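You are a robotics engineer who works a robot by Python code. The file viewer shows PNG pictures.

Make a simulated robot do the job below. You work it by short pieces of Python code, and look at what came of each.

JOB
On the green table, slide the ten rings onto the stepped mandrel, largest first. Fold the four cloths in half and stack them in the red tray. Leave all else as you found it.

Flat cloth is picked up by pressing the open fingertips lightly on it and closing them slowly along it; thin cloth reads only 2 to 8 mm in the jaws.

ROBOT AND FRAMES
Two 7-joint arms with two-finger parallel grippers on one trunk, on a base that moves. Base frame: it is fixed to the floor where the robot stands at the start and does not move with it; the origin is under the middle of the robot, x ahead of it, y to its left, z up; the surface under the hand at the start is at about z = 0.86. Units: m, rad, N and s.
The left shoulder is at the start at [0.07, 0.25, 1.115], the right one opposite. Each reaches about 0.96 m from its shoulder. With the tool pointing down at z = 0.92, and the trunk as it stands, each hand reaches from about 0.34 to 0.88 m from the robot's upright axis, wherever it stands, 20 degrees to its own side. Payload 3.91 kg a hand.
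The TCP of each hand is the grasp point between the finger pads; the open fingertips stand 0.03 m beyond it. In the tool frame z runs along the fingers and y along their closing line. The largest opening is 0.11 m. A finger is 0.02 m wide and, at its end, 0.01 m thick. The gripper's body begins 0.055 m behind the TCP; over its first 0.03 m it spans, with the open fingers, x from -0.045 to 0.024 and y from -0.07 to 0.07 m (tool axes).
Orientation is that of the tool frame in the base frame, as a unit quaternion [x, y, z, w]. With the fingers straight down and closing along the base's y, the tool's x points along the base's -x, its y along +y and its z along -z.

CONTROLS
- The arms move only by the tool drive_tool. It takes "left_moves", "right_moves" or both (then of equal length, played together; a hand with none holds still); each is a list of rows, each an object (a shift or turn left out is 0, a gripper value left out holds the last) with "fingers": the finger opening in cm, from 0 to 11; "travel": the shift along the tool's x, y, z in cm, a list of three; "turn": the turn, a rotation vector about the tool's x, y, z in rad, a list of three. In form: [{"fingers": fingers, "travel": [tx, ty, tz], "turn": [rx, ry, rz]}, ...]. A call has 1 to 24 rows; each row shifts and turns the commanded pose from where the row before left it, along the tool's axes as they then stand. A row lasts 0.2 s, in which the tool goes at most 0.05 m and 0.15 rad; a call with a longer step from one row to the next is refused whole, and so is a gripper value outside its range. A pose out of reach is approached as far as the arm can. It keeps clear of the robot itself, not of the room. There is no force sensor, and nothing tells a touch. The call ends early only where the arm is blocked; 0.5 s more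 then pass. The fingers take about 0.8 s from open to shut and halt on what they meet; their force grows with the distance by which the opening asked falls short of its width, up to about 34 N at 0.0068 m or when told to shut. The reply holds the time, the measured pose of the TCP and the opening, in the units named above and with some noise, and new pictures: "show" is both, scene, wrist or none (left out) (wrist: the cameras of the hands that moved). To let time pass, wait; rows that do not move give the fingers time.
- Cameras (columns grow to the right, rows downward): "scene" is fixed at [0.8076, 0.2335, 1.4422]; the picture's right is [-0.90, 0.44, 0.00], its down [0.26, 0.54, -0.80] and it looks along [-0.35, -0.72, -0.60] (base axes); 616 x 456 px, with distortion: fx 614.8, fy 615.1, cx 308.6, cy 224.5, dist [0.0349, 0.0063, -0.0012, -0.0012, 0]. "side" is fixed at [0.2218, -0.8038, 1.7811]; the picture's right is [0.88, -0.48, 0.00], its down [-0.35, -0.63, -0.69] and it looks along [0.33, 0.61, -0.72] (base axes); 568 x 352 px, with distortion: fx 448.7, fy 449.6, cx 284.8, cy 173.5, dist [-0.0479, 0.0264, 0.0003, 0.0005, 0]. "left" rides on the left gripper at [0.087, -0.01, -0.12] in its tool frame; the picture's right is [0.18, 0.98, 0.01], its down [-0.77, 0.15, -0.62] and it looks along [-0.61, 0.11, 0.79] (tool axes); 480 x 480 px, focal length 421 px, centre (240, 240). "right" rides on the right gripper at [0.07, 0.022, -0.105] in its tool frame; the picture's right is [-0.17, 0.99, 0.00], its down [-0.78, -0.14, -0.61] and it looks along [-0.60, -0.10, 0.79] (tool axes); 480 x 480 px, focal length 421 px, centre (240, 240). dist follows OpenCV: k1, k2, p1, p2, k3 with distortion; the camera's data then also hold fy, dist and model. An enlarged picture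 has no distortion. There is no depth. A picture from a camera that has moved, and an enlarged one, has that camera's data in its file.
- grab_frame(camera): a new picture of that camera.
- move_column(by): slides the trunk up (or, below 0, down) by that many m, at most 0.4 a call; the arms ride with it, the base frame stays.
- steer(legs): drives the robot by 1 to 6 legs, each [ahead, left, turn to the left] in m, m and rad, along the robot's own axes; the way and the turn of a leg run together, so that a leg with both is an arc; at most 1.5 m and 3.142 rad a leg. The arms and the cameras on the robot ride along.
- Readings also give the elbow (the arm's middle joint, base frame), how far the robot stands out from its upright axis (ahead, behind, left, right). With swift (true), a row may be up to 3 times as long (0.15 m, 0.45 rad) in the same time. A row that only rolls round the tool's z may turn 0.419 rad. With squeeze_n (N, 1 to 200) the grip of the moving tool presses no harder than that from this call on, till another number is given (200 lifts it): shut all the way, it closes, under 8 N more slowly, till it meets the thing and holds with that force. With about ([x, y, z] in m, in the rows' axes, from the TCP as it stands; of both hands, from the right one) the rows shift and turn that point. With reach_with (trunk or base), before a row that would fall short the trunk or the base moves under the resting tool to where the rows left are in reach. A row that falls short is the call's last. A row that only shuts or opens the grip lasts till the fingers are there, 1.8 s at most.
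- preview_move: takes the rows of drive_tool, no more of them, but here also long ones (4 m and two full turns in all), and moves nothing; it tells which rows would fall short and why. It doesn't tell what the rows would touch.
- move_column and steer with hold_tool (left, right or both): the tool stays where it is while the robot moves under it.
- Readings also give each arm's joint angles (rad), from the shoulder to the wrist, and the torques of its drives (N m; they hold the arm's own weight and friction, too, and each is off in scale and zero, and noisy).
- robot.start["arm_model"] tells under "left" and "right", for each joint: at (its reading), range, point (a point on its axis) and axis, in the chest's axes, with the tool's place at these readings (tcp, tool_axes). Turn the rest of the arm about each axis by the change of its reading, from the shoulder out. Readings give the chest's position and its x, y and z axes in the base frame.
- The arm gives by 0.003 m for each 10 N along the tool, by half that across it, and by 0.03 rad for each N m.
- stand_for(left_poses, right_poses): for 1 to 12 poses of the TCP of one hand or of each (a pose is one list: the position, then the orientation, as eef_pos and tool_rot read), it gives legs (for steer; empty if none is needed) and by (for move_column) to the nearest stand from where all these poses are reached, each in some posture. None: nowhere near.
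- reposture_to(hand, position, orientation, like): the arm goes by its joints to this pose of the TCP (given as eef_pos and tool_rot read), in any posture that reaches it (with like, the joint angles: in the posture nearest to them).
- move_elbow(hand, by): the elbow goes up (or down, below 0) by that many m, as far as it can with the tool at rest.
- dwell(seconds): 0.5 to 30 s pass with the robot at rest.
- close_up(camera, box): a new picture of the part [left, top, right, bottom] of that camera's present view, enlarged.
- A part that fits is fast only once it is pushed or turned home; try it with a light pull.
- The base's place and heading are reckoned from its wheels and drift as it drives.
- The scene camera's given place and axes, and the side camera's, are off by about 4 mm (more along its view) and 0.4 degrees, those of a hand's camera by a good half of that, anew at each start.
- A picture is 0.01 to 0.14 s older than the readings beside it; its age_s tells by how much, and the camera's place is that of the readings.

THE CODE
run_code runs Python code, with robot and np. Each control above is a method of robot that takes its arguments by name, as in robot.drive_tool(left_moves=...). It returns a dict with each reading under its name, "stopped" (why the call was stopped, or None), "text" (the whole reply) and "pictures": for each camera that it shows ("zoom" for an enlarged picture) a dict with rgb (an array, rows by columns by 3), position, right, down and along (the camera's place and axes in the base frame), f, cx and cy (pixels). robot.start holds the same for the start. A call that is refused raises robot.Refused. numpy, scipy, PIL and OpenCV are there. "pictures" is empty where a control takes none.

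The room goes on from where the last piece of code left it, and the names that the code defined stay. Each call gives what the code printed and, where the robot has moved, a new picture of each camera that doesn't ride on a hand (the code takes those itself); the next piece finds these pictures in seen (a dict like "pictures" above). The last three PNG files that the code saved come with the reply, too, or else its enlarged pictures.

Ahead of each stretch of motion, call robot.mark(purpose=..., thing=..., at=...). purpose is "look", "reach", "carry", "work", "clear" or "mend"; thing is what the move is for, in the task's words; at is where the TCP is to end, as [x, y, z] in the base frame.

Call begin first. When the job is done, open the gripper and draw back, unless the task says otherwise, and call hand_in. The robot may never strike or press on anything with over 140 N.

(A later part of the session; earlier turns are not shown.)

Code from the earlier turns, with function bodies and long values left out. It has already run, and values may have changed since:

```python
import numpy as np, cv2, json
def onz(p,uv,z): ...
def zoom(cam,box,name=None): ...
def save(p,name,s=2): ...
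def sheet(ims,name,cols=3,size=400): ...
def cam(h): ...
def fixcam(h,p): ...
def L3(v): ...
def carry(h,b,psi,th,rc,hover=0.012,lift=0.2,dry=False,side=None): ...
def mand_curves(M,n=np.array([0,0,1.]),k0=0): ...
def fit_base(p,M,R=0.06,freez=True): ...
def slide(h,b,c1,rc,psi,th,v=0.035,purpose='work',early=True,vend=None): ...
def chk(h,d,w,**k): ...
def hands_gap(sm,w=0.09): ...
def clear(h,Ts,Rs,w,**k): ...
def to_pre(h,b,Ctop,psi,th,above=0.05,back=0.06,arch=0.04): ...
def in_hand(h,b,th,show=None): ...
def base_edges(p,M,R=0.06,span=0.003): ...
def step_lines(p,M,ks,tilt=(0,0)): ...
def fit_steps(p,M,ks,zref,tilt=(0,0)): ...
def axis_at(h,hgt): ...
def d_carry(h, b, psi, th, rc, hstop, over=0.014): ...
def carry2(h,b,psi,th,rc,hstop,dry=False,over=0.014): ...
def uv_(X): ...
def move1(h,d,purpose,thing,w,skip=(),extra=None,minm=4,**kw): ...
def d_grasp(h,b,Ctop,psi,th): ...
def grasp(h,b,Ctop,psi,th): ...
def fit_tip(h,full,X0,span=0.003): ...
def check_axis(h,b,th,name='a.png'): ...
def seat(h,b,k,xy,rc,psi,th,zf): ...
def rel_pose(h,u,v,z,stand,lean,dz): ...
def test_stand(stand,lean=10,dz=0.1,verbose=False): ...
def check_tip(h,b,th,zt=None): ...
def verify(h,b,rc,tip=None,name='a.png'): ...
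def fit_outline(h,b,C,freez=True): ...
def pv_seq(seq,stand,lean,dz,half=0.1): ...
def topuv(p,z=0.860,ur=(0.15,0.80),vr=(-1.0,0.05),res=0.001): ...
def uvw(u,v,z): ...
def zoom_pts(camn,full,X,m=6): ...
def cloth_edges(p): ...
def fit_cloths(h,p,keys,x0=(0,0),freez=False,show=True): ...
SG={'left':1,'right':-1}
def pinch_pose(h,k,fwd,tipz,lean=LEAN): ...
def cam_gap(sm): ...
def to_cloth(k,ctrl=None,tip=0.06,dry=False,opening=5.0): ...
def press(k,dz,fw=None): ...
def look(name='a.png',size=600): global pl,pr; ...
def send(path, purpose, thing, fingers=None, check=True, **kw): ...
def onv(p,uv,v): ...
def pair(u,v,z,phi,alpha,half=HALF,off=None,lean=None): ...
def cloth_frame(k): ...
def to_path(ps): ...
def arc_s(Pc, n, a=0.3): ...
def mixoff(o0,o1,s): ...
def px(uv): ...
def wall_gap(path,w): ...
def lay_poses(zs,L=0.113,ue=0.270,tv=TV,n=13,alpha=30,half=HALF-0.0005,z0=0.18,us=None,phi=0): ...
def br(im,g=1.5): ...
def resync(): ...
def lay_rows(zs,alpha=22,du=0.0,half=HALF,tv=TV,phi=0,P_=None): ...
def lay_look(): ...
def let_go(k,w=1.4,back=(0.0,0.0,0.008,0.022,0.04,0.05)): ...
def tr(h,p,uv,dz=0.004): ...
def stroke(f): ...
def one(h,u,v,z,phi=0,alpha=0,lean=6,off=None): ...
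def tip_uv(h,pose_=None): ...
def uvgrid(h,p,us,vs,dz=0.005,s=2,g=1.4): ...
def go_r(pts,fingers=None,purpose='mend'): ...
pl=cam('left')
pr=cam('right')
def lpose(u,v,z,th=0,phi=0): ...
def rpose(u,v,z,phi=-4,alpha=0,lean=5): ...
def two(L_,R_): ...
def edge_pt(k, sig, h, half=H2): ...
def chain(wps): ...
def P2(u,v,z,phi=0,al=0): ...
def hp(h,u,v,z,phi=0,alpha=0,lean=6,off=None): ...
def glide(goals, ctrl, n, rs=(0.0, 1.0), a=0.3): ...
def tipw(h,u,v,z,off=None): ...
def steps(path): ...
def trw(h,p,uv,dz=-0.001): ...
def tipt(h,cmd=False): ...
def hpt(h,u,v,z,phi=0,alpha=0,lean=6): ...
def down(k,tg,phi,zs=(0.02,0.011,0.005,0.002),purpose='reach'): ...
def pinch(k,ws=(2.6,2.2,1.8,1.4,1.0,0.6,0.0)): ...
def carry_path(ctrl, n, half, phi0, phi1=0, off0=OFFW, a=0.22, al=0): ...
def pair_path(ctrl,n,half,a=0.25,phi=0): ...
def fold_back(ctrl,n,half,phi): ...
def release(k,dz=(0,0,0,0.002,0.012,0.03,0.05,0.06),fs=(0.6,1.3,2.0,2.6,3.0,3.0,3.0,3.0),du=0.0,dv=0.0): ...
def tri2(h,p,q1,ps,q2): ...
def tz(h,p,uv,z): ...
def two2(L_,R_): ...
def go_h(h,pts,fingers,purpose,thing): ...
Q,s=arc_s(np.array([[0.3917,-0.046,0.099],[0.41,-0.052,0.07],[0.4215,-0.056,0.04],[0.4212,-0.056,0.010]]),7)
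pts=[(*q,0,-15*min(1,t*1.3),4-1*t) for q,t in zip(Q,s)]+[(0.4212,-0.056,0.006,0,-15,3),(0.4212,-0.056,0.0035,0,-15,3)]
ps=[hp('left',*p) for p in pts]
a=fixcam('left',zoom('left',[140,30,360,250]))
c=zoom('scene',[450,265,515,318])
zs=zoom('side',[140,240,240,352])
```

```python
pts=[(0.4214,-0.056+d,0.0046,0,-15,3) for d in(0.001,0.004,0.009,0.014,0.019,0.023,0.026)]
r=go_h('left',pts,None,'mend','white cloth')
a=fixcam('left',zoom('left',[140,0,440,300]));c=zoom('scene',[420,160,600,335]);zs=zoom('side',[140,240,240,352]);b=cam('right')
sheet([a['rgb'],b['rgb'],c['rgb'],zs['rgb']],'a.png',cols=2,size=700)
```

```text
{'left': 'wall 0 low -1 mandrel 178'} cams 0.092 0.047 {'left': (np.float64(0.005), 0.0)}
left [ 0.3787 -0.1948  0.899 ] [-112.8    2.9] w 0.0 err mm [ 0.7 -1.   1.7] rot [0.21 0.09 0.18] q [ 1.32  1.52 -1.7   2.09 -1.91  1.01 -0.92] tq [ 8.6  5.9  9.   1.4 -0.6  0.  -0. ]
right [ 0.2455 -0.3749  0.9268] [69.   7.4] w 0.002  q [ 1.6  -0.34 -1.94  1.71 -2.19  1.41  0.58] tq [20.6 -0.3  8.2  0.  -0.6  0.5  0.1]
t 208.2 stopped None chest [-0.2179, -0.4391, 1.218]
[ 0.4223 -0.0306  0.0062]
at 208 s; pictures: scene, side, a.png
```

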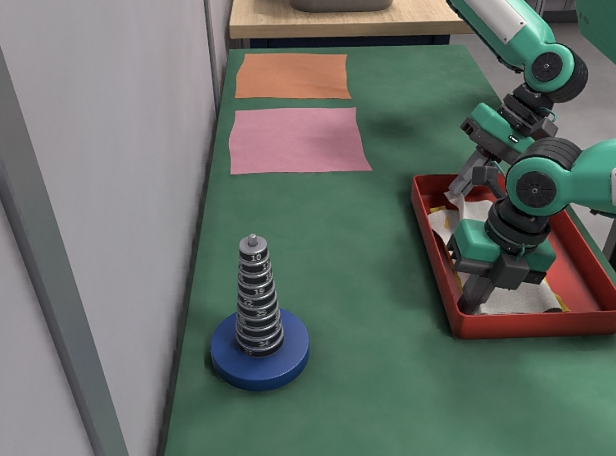

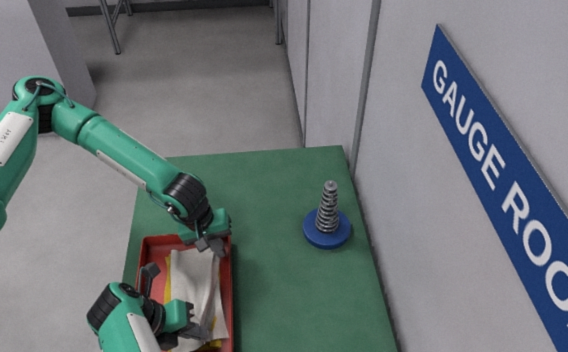

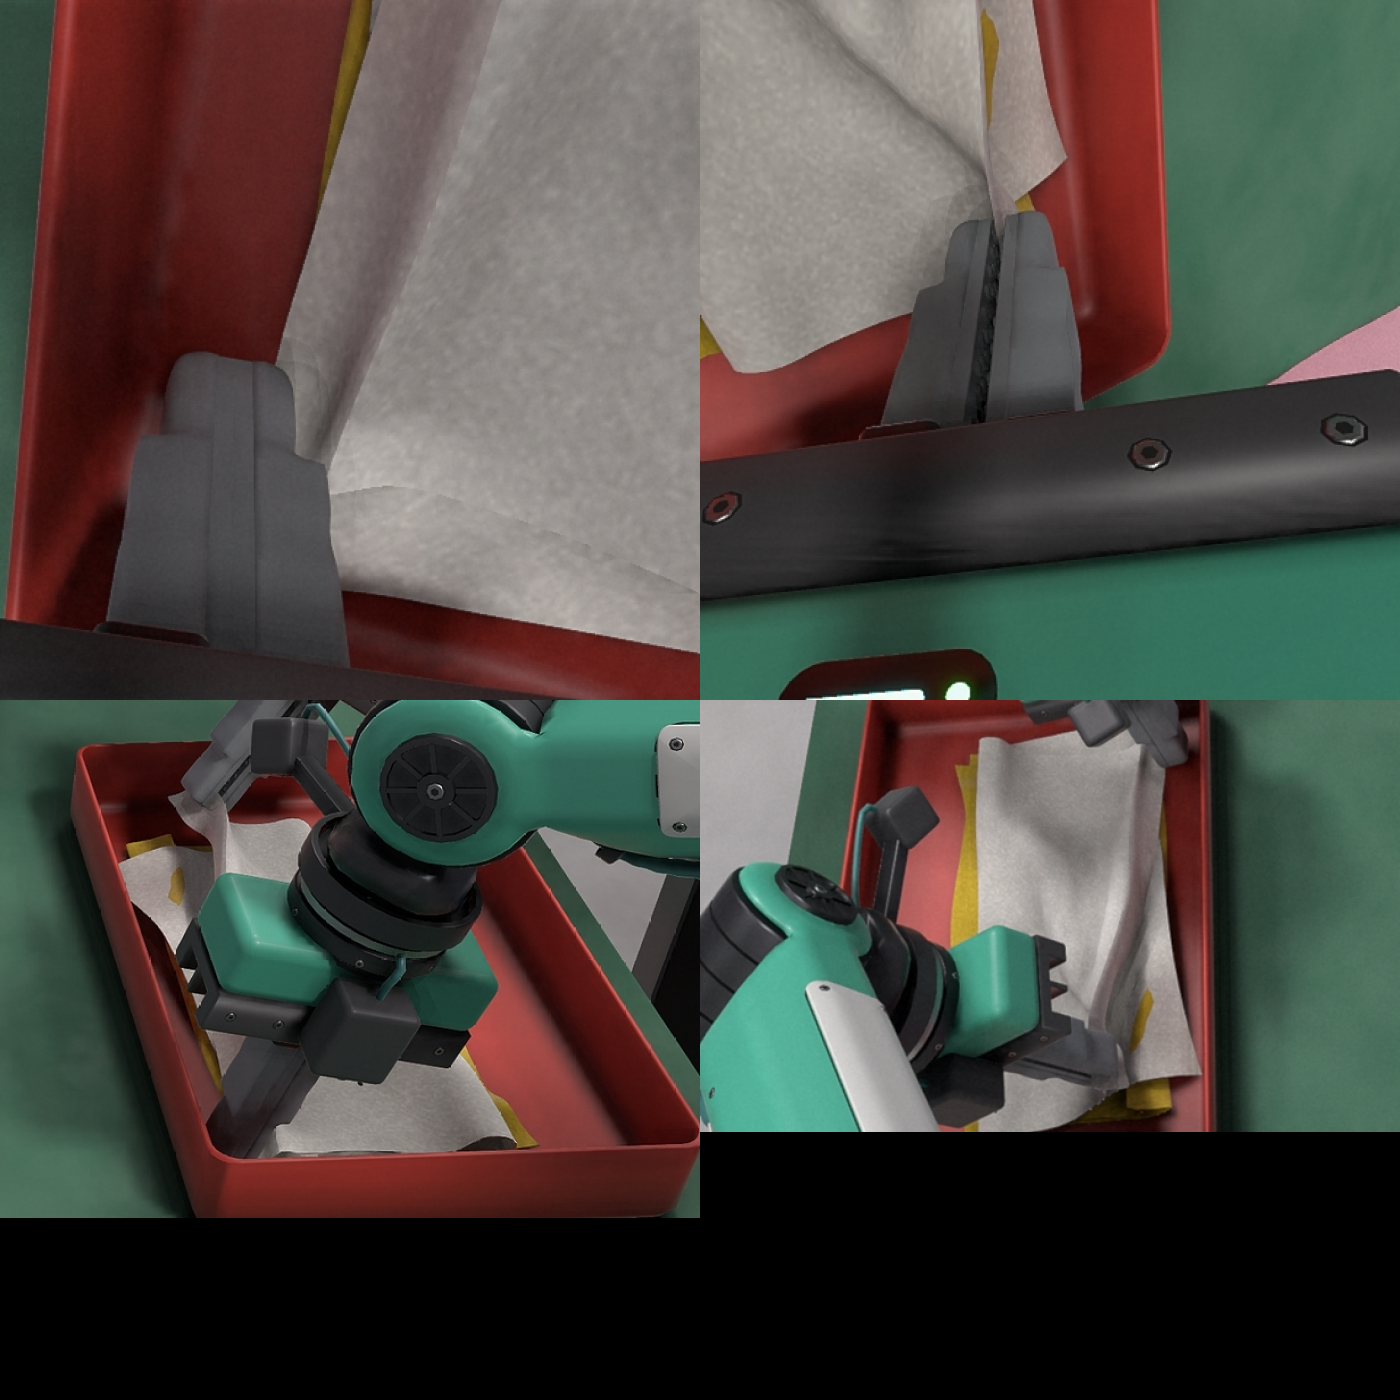

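```python
ss=[0.05,0.2,0.4,0.6,0.8,0.95,1.0]
L_=[(0.4214-0.013*t,-0.030-0.022*t,0.0046,0,-15,3) for t in ss];R_=[(0.386-0.014*t,-0.247-0.021*t,0.044,2,-34,6) for t in ss]
path=two2(L_,R_);print(wall_gap(path,0.002),hands_gap(path,0.0))
r=send(path,'mend','white cloth');print(tip_uv('left'),tip_uv('right'))
a=fixcam('left',zoom('left',[140,0,440,300]));c=zoom('scene',[420,160,600,335]);zs=zoom('side',[140,240,240,352]);b=cam('right')
sheet([a['rgb'],b['rgb'],c['rgb'],zs['rgb']],'a.png',cols=2,size=700)
```

```text
{'left': 'wall 9 low 3 mandrel 179', 'right': 'wall 21 low 39 mandrel 350'} 0.064
left [ 0.3596 -0.2094  0.8991] [-112.7    2.8] w 0.0 err mm [ 2.1 -0.4  1.8] rot [0.27 0.01 0.29] q [ 1.31  1.51 -1.7   2.15 -1.96  1.02 -0.84] tq [ 8.3  5.1  8.2  2.8 -0.3 -0.1  0.1]
right [ 0.2253 -0.3891  0.9264] [69.2  7.2] w 0.002 err mm [ 0.8  0.7 -0.9] rot [0.03 0.16 0.07] q [ 1.6  -0.31 -1.94  1.8  -2.21  1.43  0.63] tq [21.1 -1.3  8.5  0.6 -0.5  0.5 -0. ]
t 210.1 stopped None chest [-0.2179, -0.4391, 1.218]
[ 0.4104 -0.0514  0.0063] [ 0.3724 -0.267   0.043 ]
at 210 s; pictures: scene, side, a.png
```

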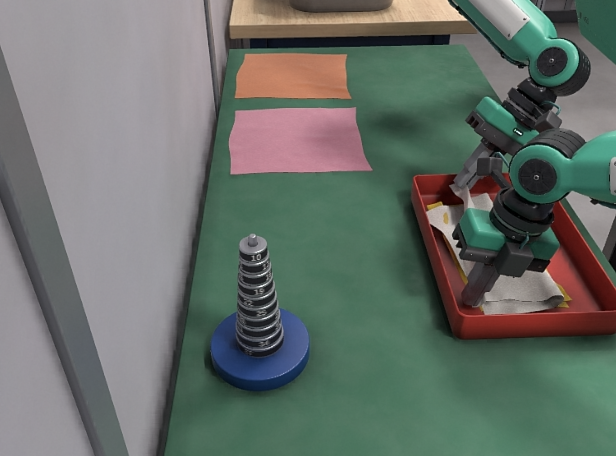

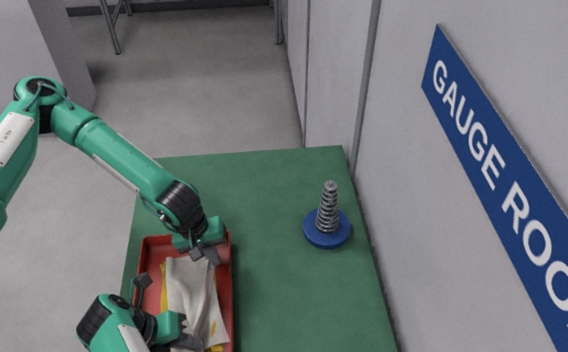

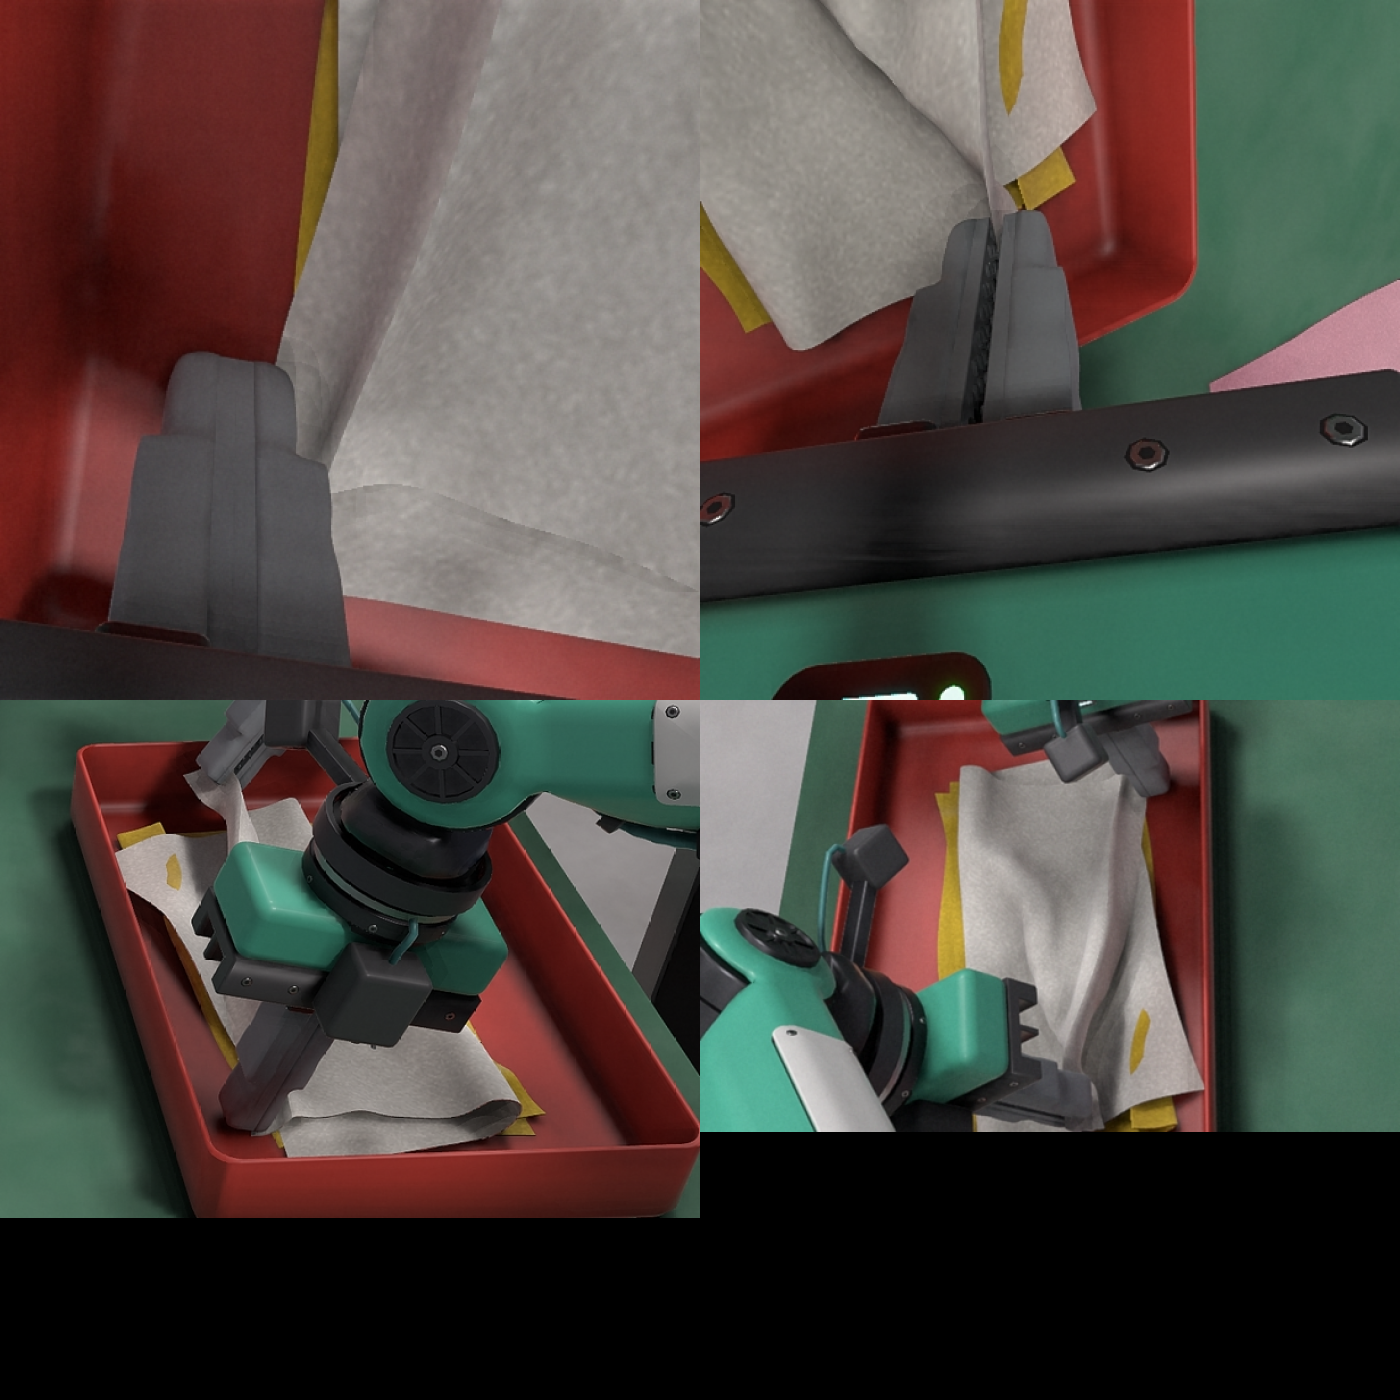

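```python
pts=[(0.4084,-0.052,0.012,0,-15,3),(0.405,-0.053,0.025,0,-11,3.5),(0.398,-0.054,0.036,0,-5,4),(0.392,-0.055,0.04,0,0,4)]
r=go_h('left',pts,[0,0.8,1.8,2.7],'mend','white cloth')
a=fixcam('left',zoom('left',[140,20,380,260]));c=zoom('scene',[455,262,535,322]);zs=zoom('side',[140,240,240,352]);b=cam('right')
sheet([a['rgb'],c['rgb'],zs['rgb'],b['rgb']],'a.png',cols=2,size=600)
```

```text
{'left': 'wall 7 low 7 mandrel 187'} cams 0.107 0.063 {'left': (np.float64(0.014), 0.105)}
left [ 0.35   -0.2085  0.9344] [-112.5    3.8] w 0.0275 err mm [ 1.4 -0.6  0.7] rot [ 0.2  -0.01  0.37] q [ 1.37  1.46 -1.62  2.09 -1.66  1.33 -0.94] tq [12.   4.6 10.2  1.4 -0.3 -0.   0. ]
right [ 0.2244 -0.3894  0.9262] [69.2  7.2] w 0.002  q [ 1.6  -0.31 -1.94  1.8  -2.21  1.44  0.63] tq [20.4 -0.9  7.9  0.7 -0.6  0.4  0. ]
t 211.3 stopped None chest [-0.2173, -0.4392, 1.218]
[ 0.3935 -0.0549  0.0407]
at 211 s; pictures: scene, side, a.png
```

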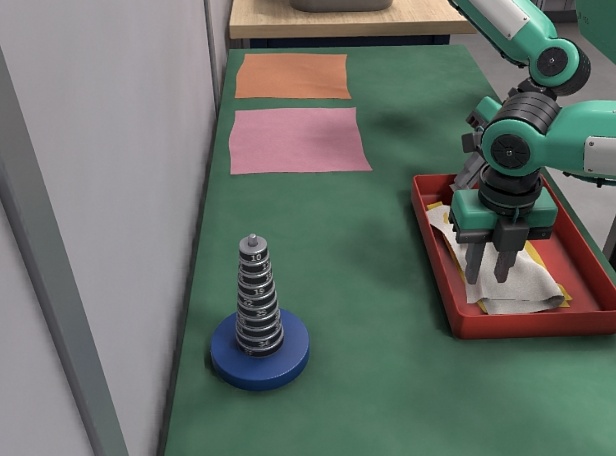

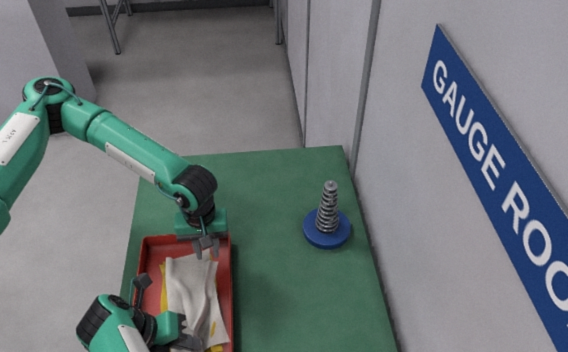

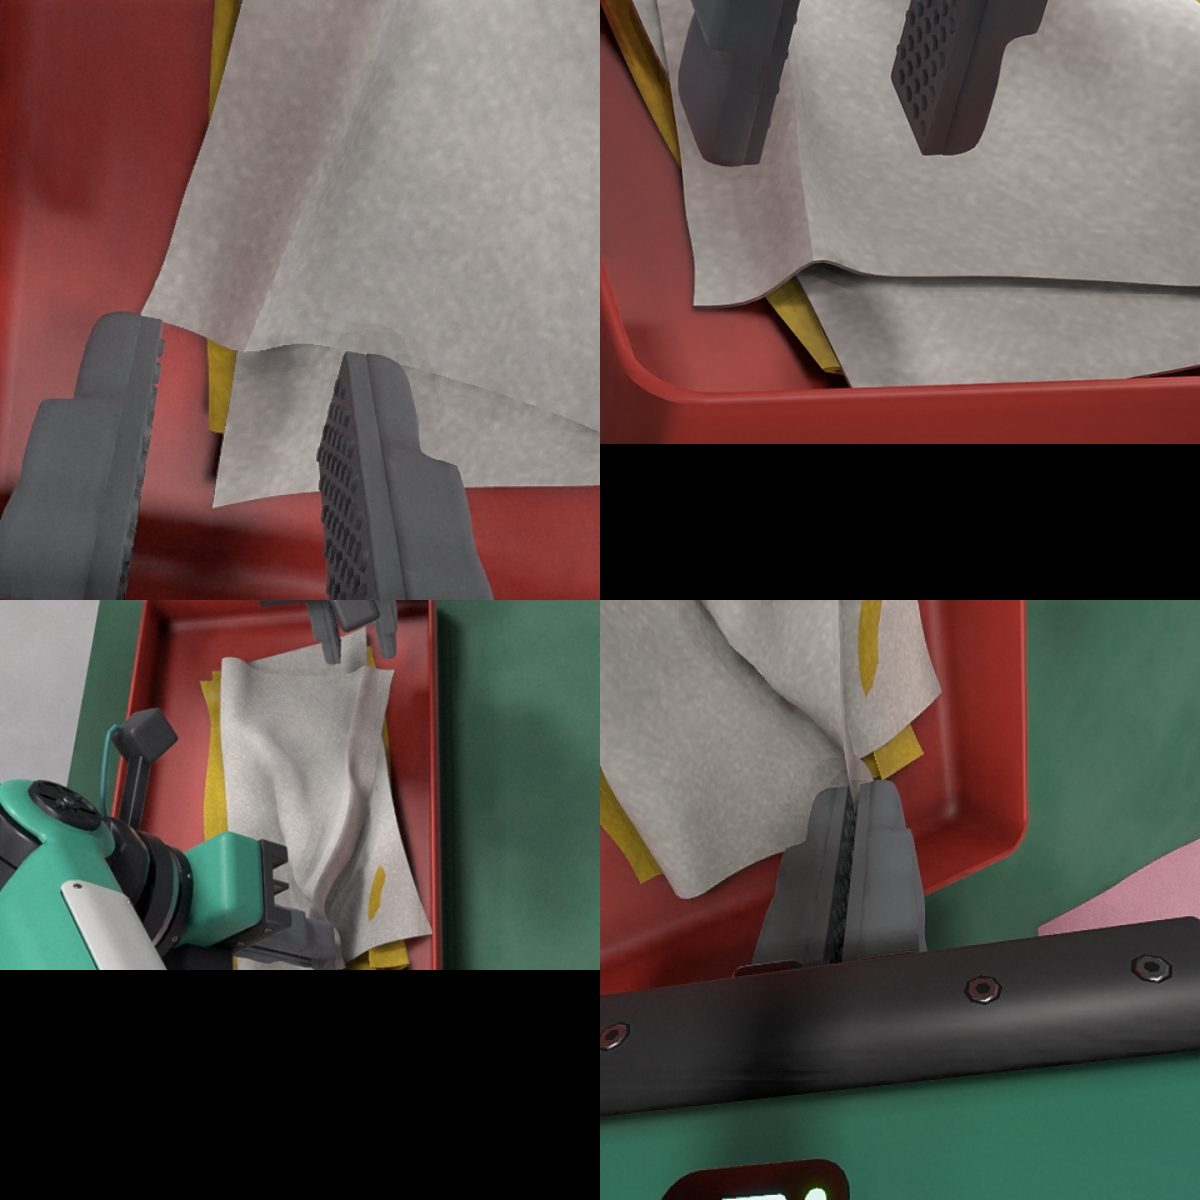

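```python
print('corner',tri2('left',a,(141,314),c,(94,305)),'crest',tri2('left',a,(245,350),c,(214,260)),'body',tri2('left',a,(305,345),c,(275,275)),'yellow end',tri2('left',a,(210,430),c,(225,371)))
for z in(0.005,0.010):print(z,'upper edge',tz('left',a,[(141,314),(168,250),(190,180),(210,120),(240,10)],z),'\n yellow',tz('left',a,[(210,430),(208,342),(210,120),(215,0)],z),'\n lower',tz('left',a,[(213,507),(237,352)],z))
for z in(0.016,0.022):print(z,'crest',tz('left',a,[(245,350),(265,290),(290,235),(345,110),(390,0)],z),uv_(onz(c,np.array([(214,260),(204,190),(197,130)])*616/600,0.860+z)).round(4).tolist())
print('R lower corner',tr('right',b,[(341,91),(322,152),(40,283),(92,297)],0.008))
```

```text
corner ([0.4123, -0.05, 0.0042], np.float64(0.0011)) crest ([0.3921, -0.0505, 0.0137], np.float64(0.0013)) body ([0.3807, -0.0513, 0.0084], np.float64(0.0021)) yellow end ([0.3954, -0.0294, 0.0071], np.float64(0.0016))
0.005 upper edge [[0.4123, -0.0503], [0.409, -0.0635], [0.407, -0.0767], [0.4052, -0.0873], [0.4032, -0.1049]] 
 yellow [[0.3952, -0.0282], [0.3988, -0.047], [0.4052, -0.0873], [0.4074, -0.1056]] 
 lower [[0.3915, -0.0101], [0.3929, -0.046]]
0.01 upper edge [[0.4121, -0.0523], [0.4089, -0.0652], [0.407, -0.078], [0.4052, -0.0883], [0.4033, -0.1055]] 
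 yellow [[0.3955, -0.0309], [0.399, -0.0492], [0.4052, -0.0883], [0.4074, -0.1062]] 
 lower [[0.3919, -0.0132], [0.3933, -0.0482]]
0.016 crest [[0.3923, -0.0515], [0.3909, -0.0633], [0.3886, -0.0737], [0.3841, -0.0952], [0.3811, -0.1119]] [[0.3919, -0.048], [0.3886, -0.0661], [0.3854, -0.0821]]
0.022 crest [[0.3928, -0.054], [0.3915, -0.0655], [0.3892, -0.0755], [0.3849, -0.0963], [0.382, -0.1124]] [[0.3947, -0.0419], [0.3914, -0.0598], [0.3883, -0.0756]]
R lower corner [[0.4294, -0.2471], [0.4176, -0.2668], [0.3083, -0.2776], [0.3208, -0.2884]]
at 211 s; pictures: none, as the robot has not moved
```

```python
seq=[(0.392,0.03,2.8),(0.392,0.016,2.8),(0.392,0.009,2.8),(0.392,0.006,2.8),(0.392,0.006,2.8),(0.390,0.0065,2.4),(0.388,0.0088,2.0),(0.3868,0.010,1.6),(0.386,0.010,1.2),(0.3855,0.010,0.8),(0.385,0.010,0.4),(0.385,0.010,0),(0.385,0.010,0),(0.385,0.010,0)]
pts=[(u,-0.0625 if i else -0.059,z,-9 if i else -5,0,4) for i,(u,z,w) in enumerate(seq)]
r=go_h('left',pts,[q[2] for q in seq],'mend','white cloth')
a=fixcam('left',zoom('left',[140,20,380,260]));c=zoom('scene',[455,262,535,322]);sheet([a['rgb'],c['rgb']],'a.png',cols=2,size=600)
```

```text
{'left': 'wall 15 low 7 mandrel 186'} cams 0.106 0.061 {'left': (np.float64(0.014), 0.087)}
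left [ 0.3407 -0.2134  0.9042] [-121.8    4. ] w 0.0018 err mm [ 1.2 -1.1  0.5] rot [ 0.02 -0.05  0.11] q [ 1.43  1.44 -1.77  2.09 -1.7   1.26 -1.07] tq [11.   3.8  9.2  1.9 -0.3  0.   0. ]
right [ 0.2242 -0.3893  0.9262] [69.2  7.2] w 0.002  q [ 1.6  -0.31 -1.94  1.8  -2.2   1.44  0.63] tq [20.  -0.3  8.4  0.8 -0.6  0.4  0. ]
t 219.4 stopped None chest [-0.2173, -0.4389, 1.2157]
[ 0.3866 -0.0631  0.0105]
at 219 s; pictures: scene, side, a.png
```

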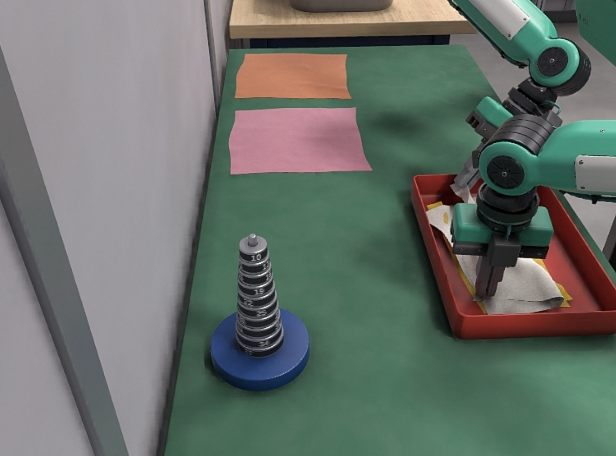

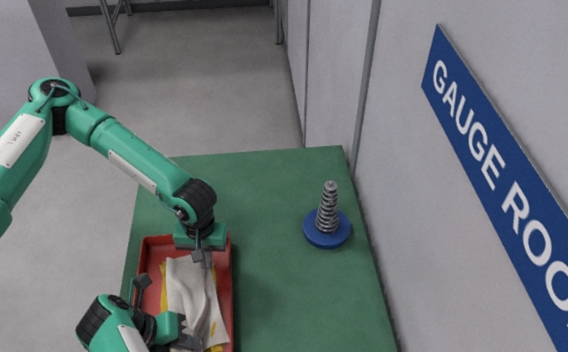

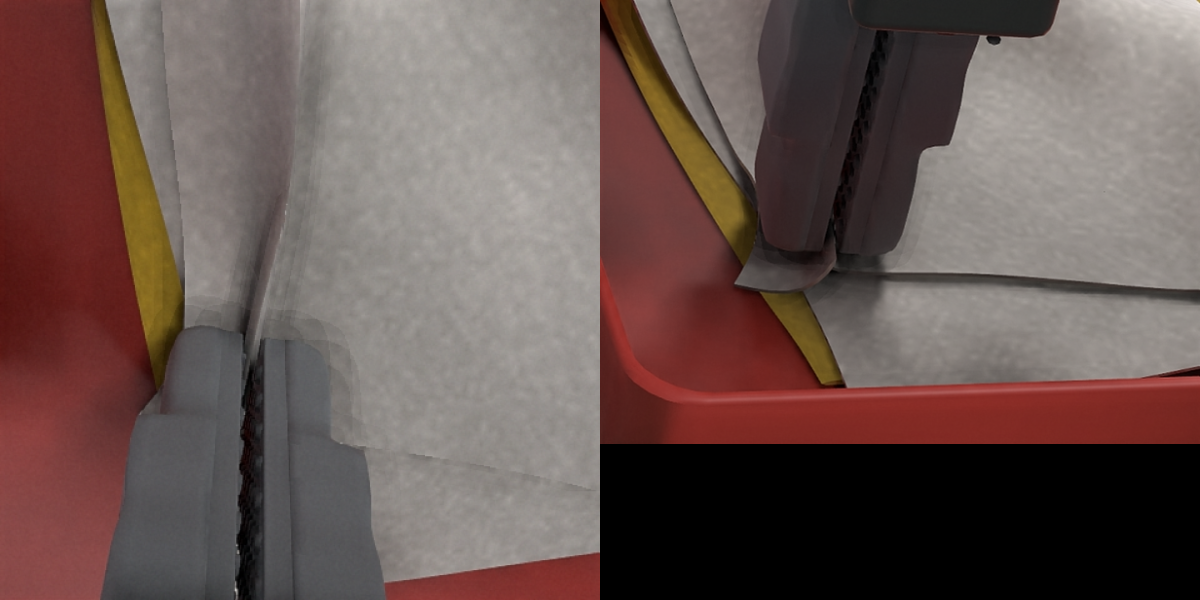

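```python
def st(c,phi,x,half,z,al=0,lean=5,dv0=0.0):
    # tip rows for both hands in the pile's frame: c = middle of the fold, x along the pile's width
    du=np.array([np.cos(np.radians(phi)),np.sin(np.radians(phi))]);dv=np.array([-du[1],du[0]])
    return {h:np.r_[np.array(c)+x*du+(SG[h]*half+dv0)*dv,z,phi,al,lean] for h in('left','right')}
CF=(0.290,-0.1486);E=st(CF,9,-0.004,0.108,0.113,0,5,0.002);print(E)
Lq,s=arc_s(np.array([[0.385,-0.0625,0.010],[0.375,-0.056,0.055],[0.31,-0.043,0.125],E['left'][:3]]),12)
Rq,s2=arc_s(np.array([[0.372,-0.268,0.044],[0.366,-0.266,0.07],[0.33,-0.256,0.122],E['right'][:3]]),12)
L_=[(*q,-9+18*t,0,4+t) for q,t in zip(Lq,s)];R_=[(*q,2+7*t,-34+34*t,6-t) for q,t in zip(Rq,s2)]
path=two2(L_,R_);print(np.round(np.linalg.norm(Lq-Rq,axis=1),3),steps(path),hands_gap(path,0.002),cam_gap(path).min())
r=send(path,'mend','white cloth');look();zz=zoom('scene',[400,130,615,345]);save(zz['rgb'],'c.png',1.6)
```

```text
{'left': array([ 0.26884146, -0.04058002,  0.113     ,  9.        ,  0.        ,
        5.        ]), 'right': array([ 0.3026313, -0.2539207,  0.113    ,  9.       ,  0.       ,
        5.       ])}
[0.209 0.209 0.209 0.21  0.21  0.211 0.212 0.213 0.214 0.215 0.216 0.216] {'left': (np.float64(0.019), 0.035), 'right': (np.float64(0.012), 0.067)} 0.031 0.073
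left [ 0.2413 -0.1473  1.0068] [-103.7    4.8] w 0.0018 err mm [ 0.8 -1.2  0.1] rot [ 0.18 -0.05  0.16] q [ 1.51  1.83 -1.58  2.4  -1.55  1.46 -0.86] tq [ 2.6  1.9  9.   1.3 -0.3 -0.1  0.1]
right [ 0.1822 -0.3551  1.0003] [76.   5.2] w 0.002 err mm [ 0.1  0.3 -1.2] rot [ 0.24  0.09 -0.08] q [ 1.56 -0.24 -1.62  1.7  -1.61  1.44  0.22] tq [21.  -0.8  8.8  0.6 -0.1 -0.1  0. ]
t 222.3 stopped None chest [-0.2178, -0.4385, 1.2157]
at 222 s; pictures: scene, side, a.png, c.png
```

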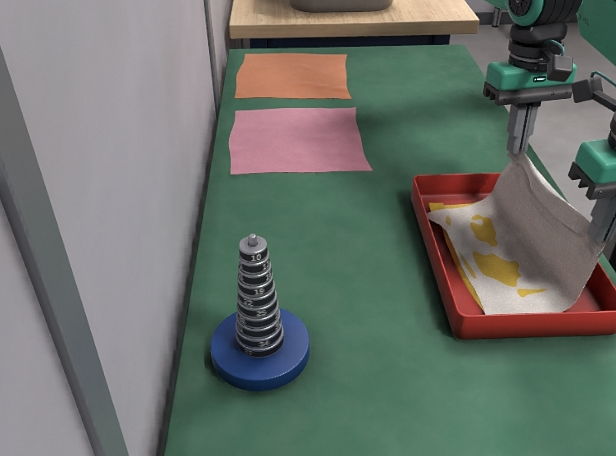

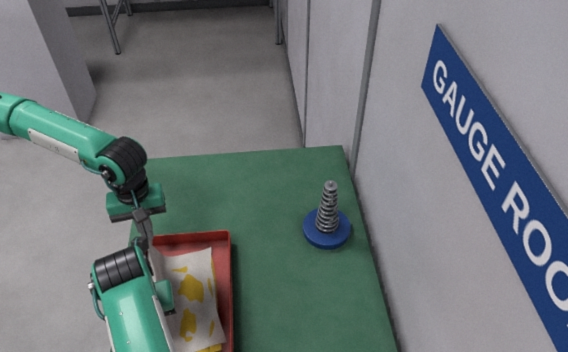

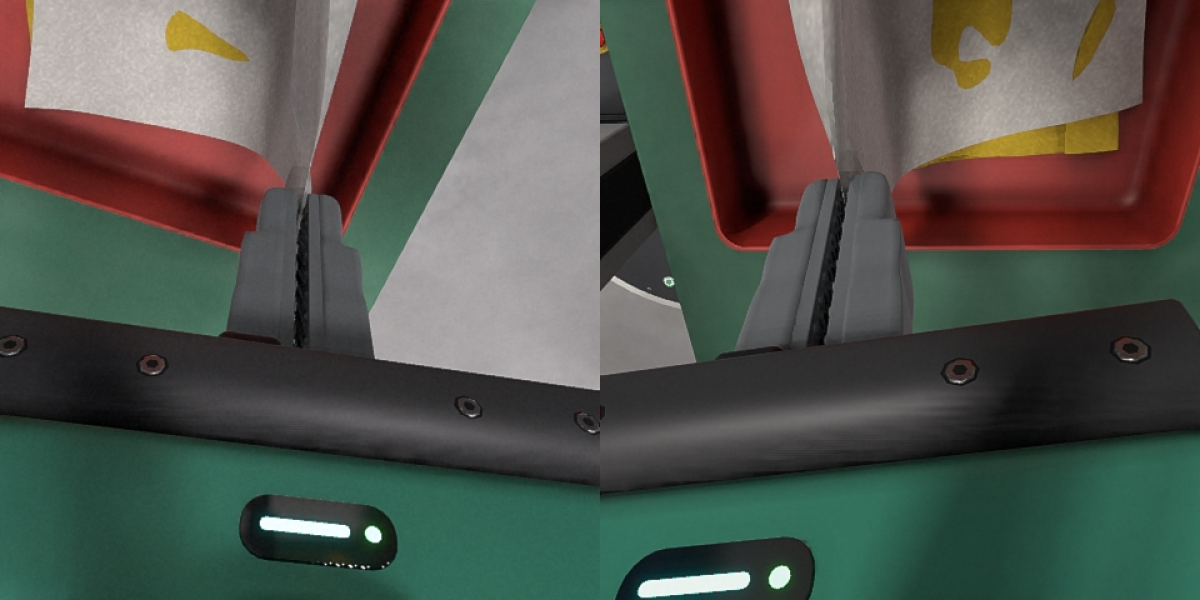

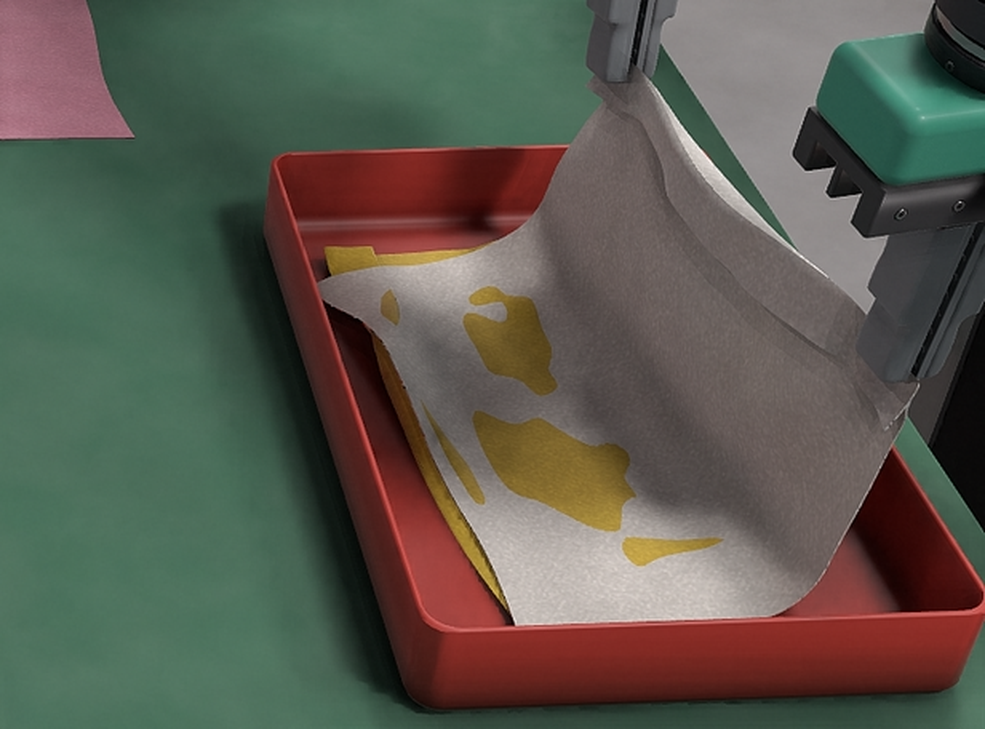

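```python
print('L lower',tr('left',pl,[(24,107)],0.008),'R lower',tr('right',pr,[(542,102)],0.008))
def st_path(c,phi,rows,half,dv0=0.002,lean=5):
    E=[st(c,phi,x,half,z,al,lean,dv0) for x,z,al in rows];return two2([e['left'] for e in E],[e['right'] for e in E])
rows=[(0.0,0.110,-2),(0.009,0.103,-6),(0.022,0.092,-12),(0.036,0.080,-18),(0.050,0.069,-24),(0.063,0.059,-29),(0.074,0.050,-32),(0.080,0.041,-32),(0.080,0.032,-30),(0.078,0.024,-25),(0.076,0.018,-19),(0.0755,0.016,-15)]
path=st_path(CF,9,rows,0.108);print(steps(path),wall_gap(path,0.002),hands_gap(path,0.002))
r=send(path,'mend','white cloth');look();zs=zoom('side',[140,240,240,352]);zz=zoom('scene',[420,160,600,335]);sheet([zs['rgb'],zz['rgb']],'c.png',cols=2,size=750)
```

```text
L lower [[0.3965, -0.0085]] R lower [[0.4243, -0.2482]]
{'left': (np.float64(0.017), 0.105), 'right': (np.float64(0.017), 0.105)} {'left': 'wall 22 low 14 mandrel 255', 'right': 'wall 28 low 14 mandrel 318'} 0.031
left [ 0.3115 -0.1639  0.9092] [-103.6    5. ] w 0.0018 err mm [ 1.3 -0.5  0.5] rot [ 0.09 -0.26  0.32] q [ 1.49  1.71 -1.9   2.28 -1.98  1.01 -0.76] tq [ 6.2  2.8  9.3  3.1 -0.4 -0.1  0. ]
right [ 0.2522 -0.3714  0.9029] [75.9  5.6] w 0.002 err mm [ 0.4  1.2 -0.6] rot [ 0.38 -0.09 -0.07] q [ 1.52 -0.27 -1.87  1.59 -1.92  1.25  0.23] tq [22.  -2.1  8.4  0.5 -0.2  0.1  0. ]
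t 225.3 stopped None chest [-0.2178, -0.4388, 1.2167]
at 226 s; pictures: scene, side, a.png, c.png
```

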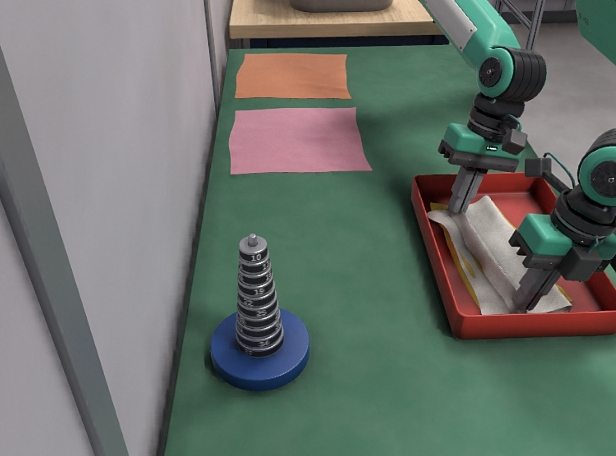

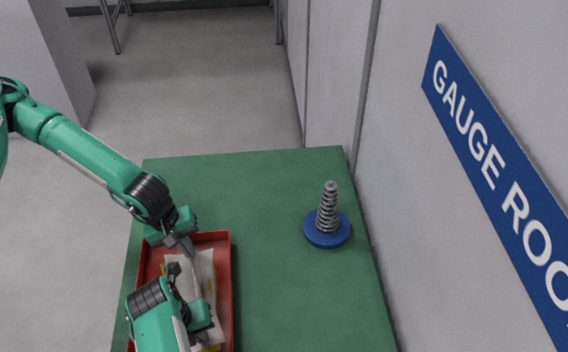

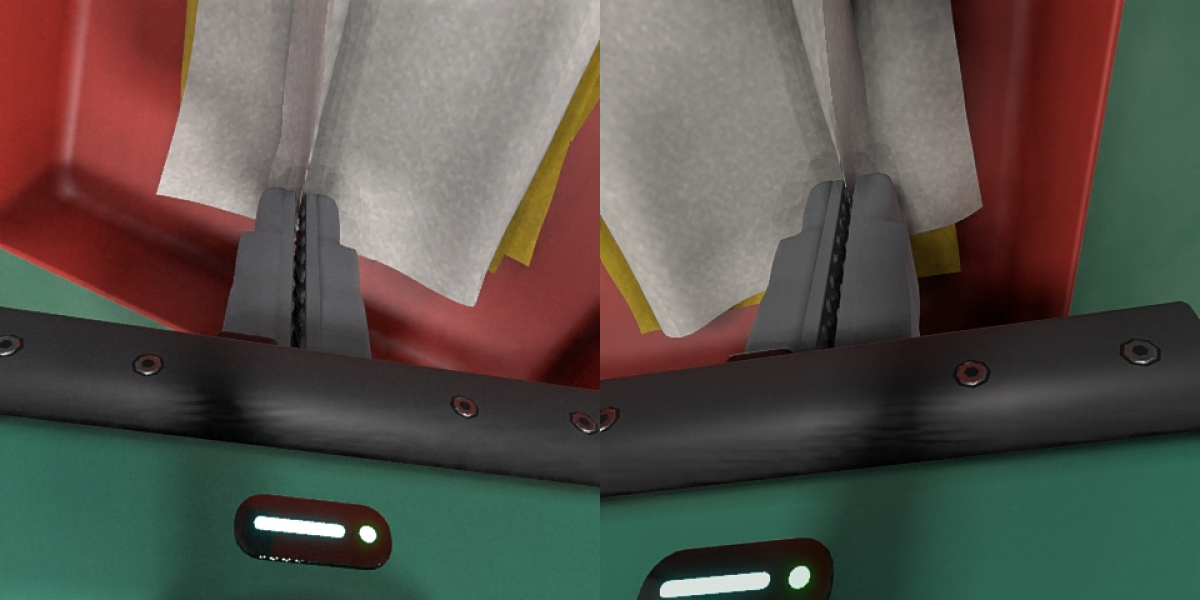

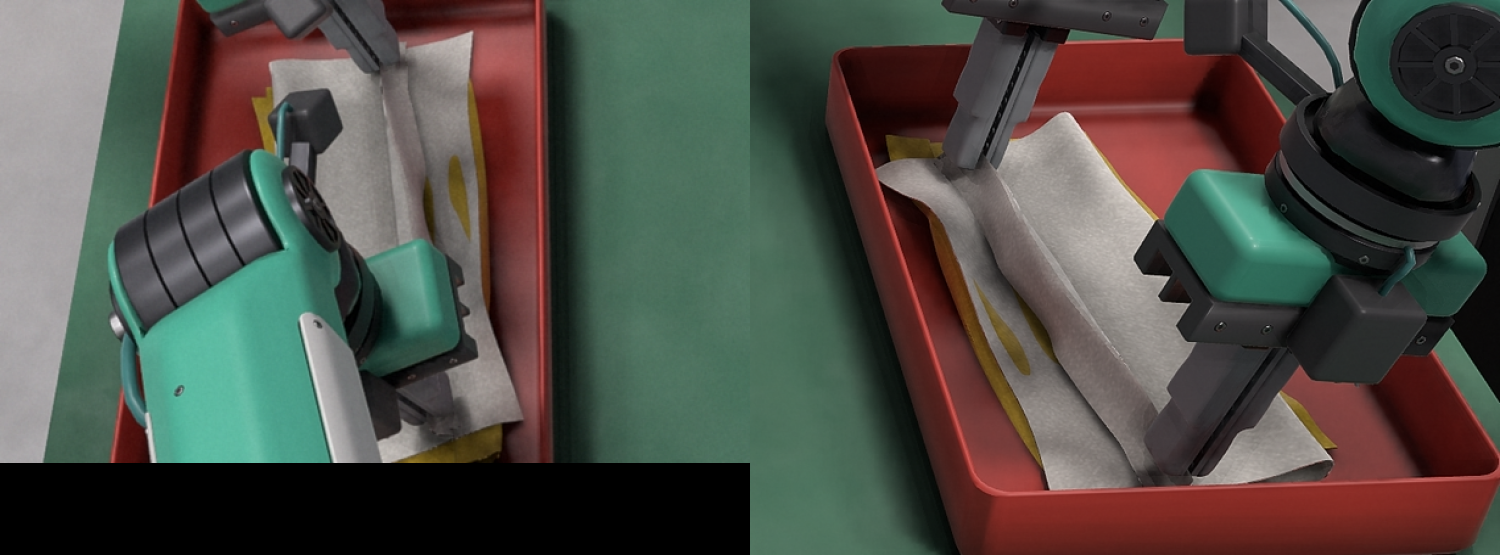

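```python
rows=[(0.077,0.024,-20),(0.081,0.036,-27),(0.089,0.044,-33),(0.097,0.044,-35),(0.101,0.038,-35),(0.100,0.030,-33),(0.097,0.022,-27),(0.095,0.017,-20)]
E=[st(CF,9-1.5*min(1,i/3),x,0.108,z,al,5,0.002+0.001*min(i,3)/3) for i,(x,z,al) in enumerate(rows)]
path=two2([e['left'] for e in E],[e['right'] for e in E]);print(steps(path),wall_gap(path,0.002),hands_gap(path,0.002))
r=send(path,'mend','white cloth');look();zs=zoom('side',[140,240,240,352]);zz=zoom('scene',[420,160,600,335]);sheet([zs['rgb'],zz['rgb']],'c.png',cols=2,size=750)
```

```text
{'left': (np.float64(0.011), 0.122), 'right': (np.float64(0.011), 0.122)} {'left': 'wall 21 low 14 mandrel 242', 'right': 'wall 24 low 14 mandrel 313'} 0.031
left [ 0.3304 -0.17    0.9093] [-105.2    5.2] w 0.0018 err mm [ 1.1 -0.6  0.4] rot [ 0.1  -0.16  0.29] q [ 1.49  1.7  -1.91  2.26 -2.05  0.94 -0.75] tq [ 5.6  2.4  8.9  2.9 -0.6 -0.3  0. ]
right [ 0.266  -0.3761  0.9027] [74.3  5.5] w 0.002 err mm [ 0.8  1.1 -1. ] rot [ 0.31  0.4  -0.2 ] q [ 1.54 -0.28 -1.9   1.59 -1.98  1.25  0.29] tq [23.1 -2.1  8.1  0.9 -0.4  0.3  0.1]
t 227.7 stopped None chest [-0.217, -0.4392, 1.2161]
at 228 s; pictures: scene, side, a.png, c.png
```

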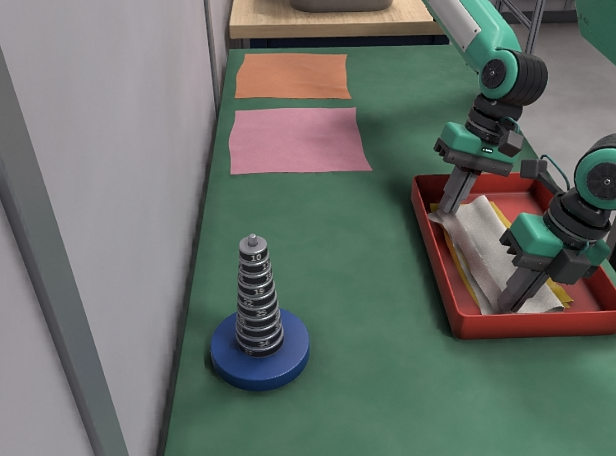

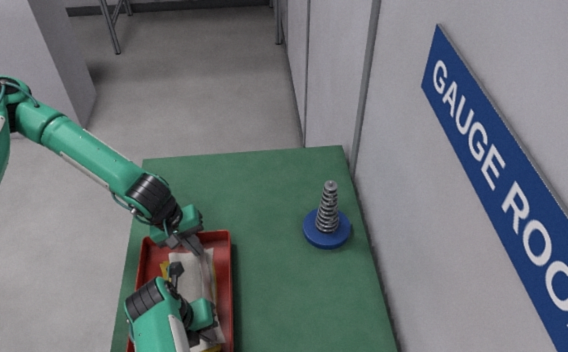

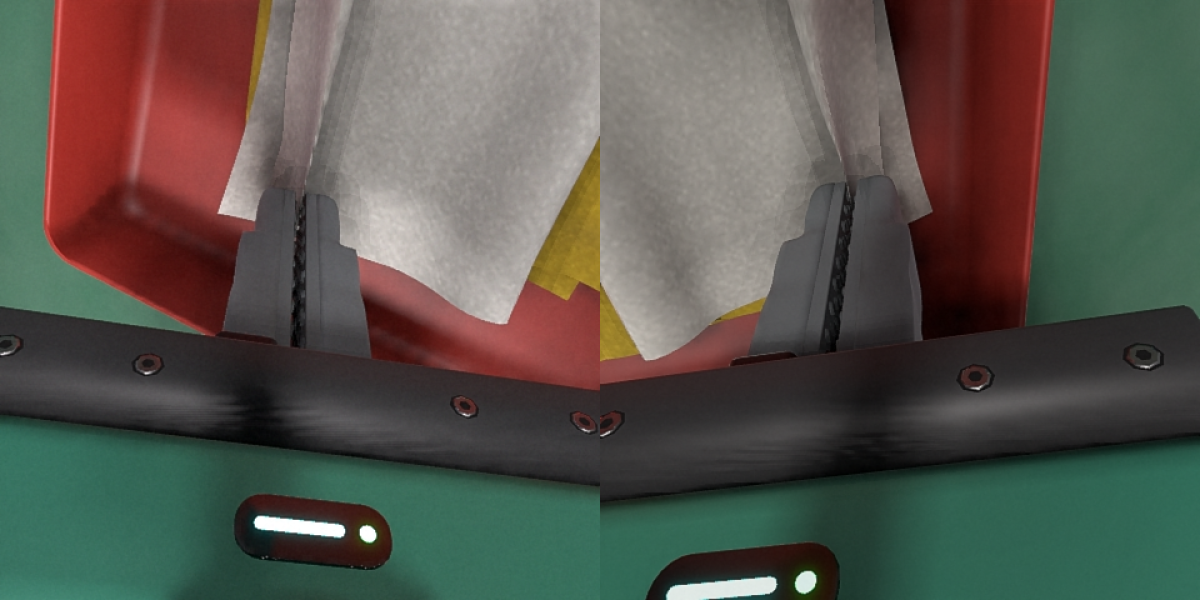

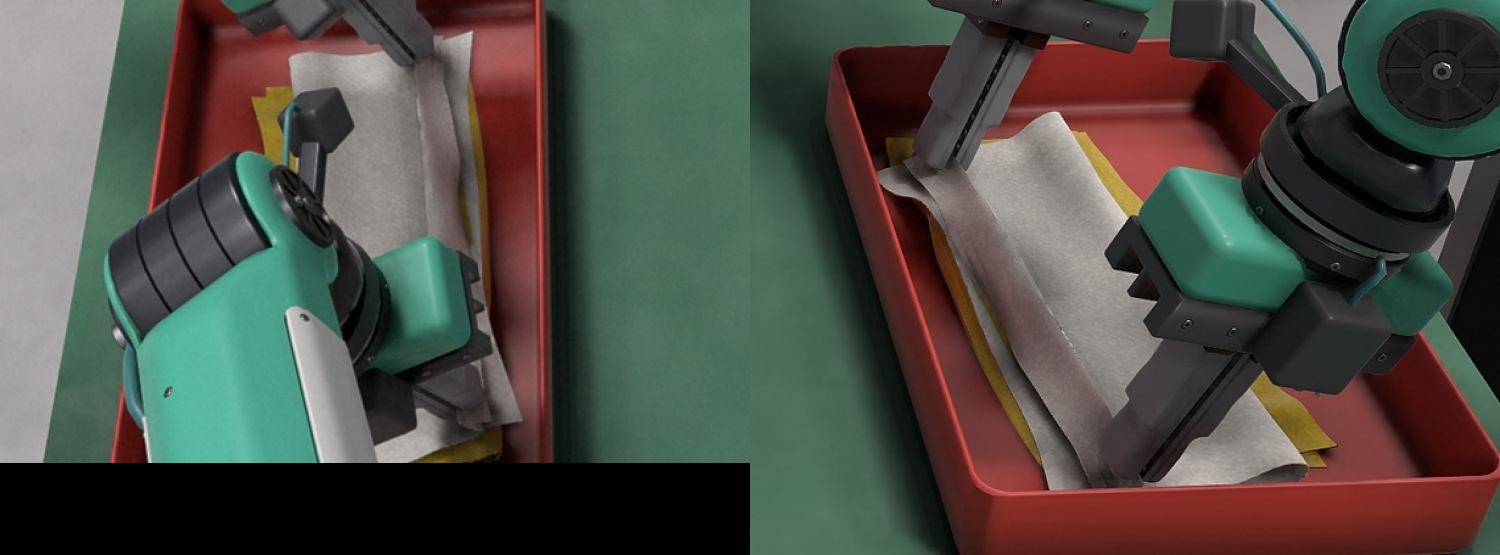

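```python
E0=st(CF,7.5,0.094,0.108,0,0,5,0.003);E1=st((0.284,-0.1415),0,0.094,0.108,0,0,5,0.0);ZP={'left':0.0045,'right':0.0060}
rows={h:[] for h in ZP}
for h in ZP:
    for z,al in((0.013,-13),(0.009,-6),(0.0065,-2),(ZP[h],0)):
        q=E0[h].copy();q[2]=max(z,ZP[h]);q[4]=al;rows[h].append(q)
    for t in(0.08,0.28,0.5,0.72,0.92,1.0):
        q=E0[h]*(1-t)+E1[h]*t;q[2]=ZP[h];rows[h].append(q)
path=two2(rows['left'],rows['right']);print(steps(path),wall_gap(path,0.002),hands_gap(path,0.002))
r=send(path,'mend','white cloth');print(tip_uv('left'),tip_uv('right'));look();zs=zoom('side',[140,240,240,352]);zz=zoom('scene',[420,160,600,335]);sheet([zs['rgb'],zz['rgb']],'c.png',cols=2,size=750)
```

```text
{'left': (np.float64(0.005), 0.122), 'right': (np.float64(0.005), 0.122)} {'left': 'wall 18 low 6 mandrel 197', 'right': 'wall 25 low 7 mandrel 278'} 0.033
left [ 0.3457 -0.1835  0.9033] [-112.5    4.7] w 0.0018 err mm [ 1.5 -1.3  5.1] rot [ 0.26 -0.14  0.38] q [ 1.49  1.5  -1.83  2.06 -1.67  1.23 -1.  ] tq [ 6.4  1.4  6.7  1.  -0.6 -0.4 -0. ]
right [ 0.2535 -0.3807  0.8955] [67.   5.4] w 0.002 err mm [ 0.6 -0.2  1. ] rot [ 0.61  0.32 -0.11] q [ 1.45 -0.22 -1.8   1.48 -1.69  1.27  0.17] tq [20.8 -1.9  6.9  1.4  0.1  0.3  0.1]
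t 230.2 stopped None chest [-0.2189, -0.4394, 1.2162]
[ 0.3799 -0.034   0.0096] [ 0.3784 -0.2492  0.007 ]
at 230 s; pictures: scene, side, a.png, c.png
```

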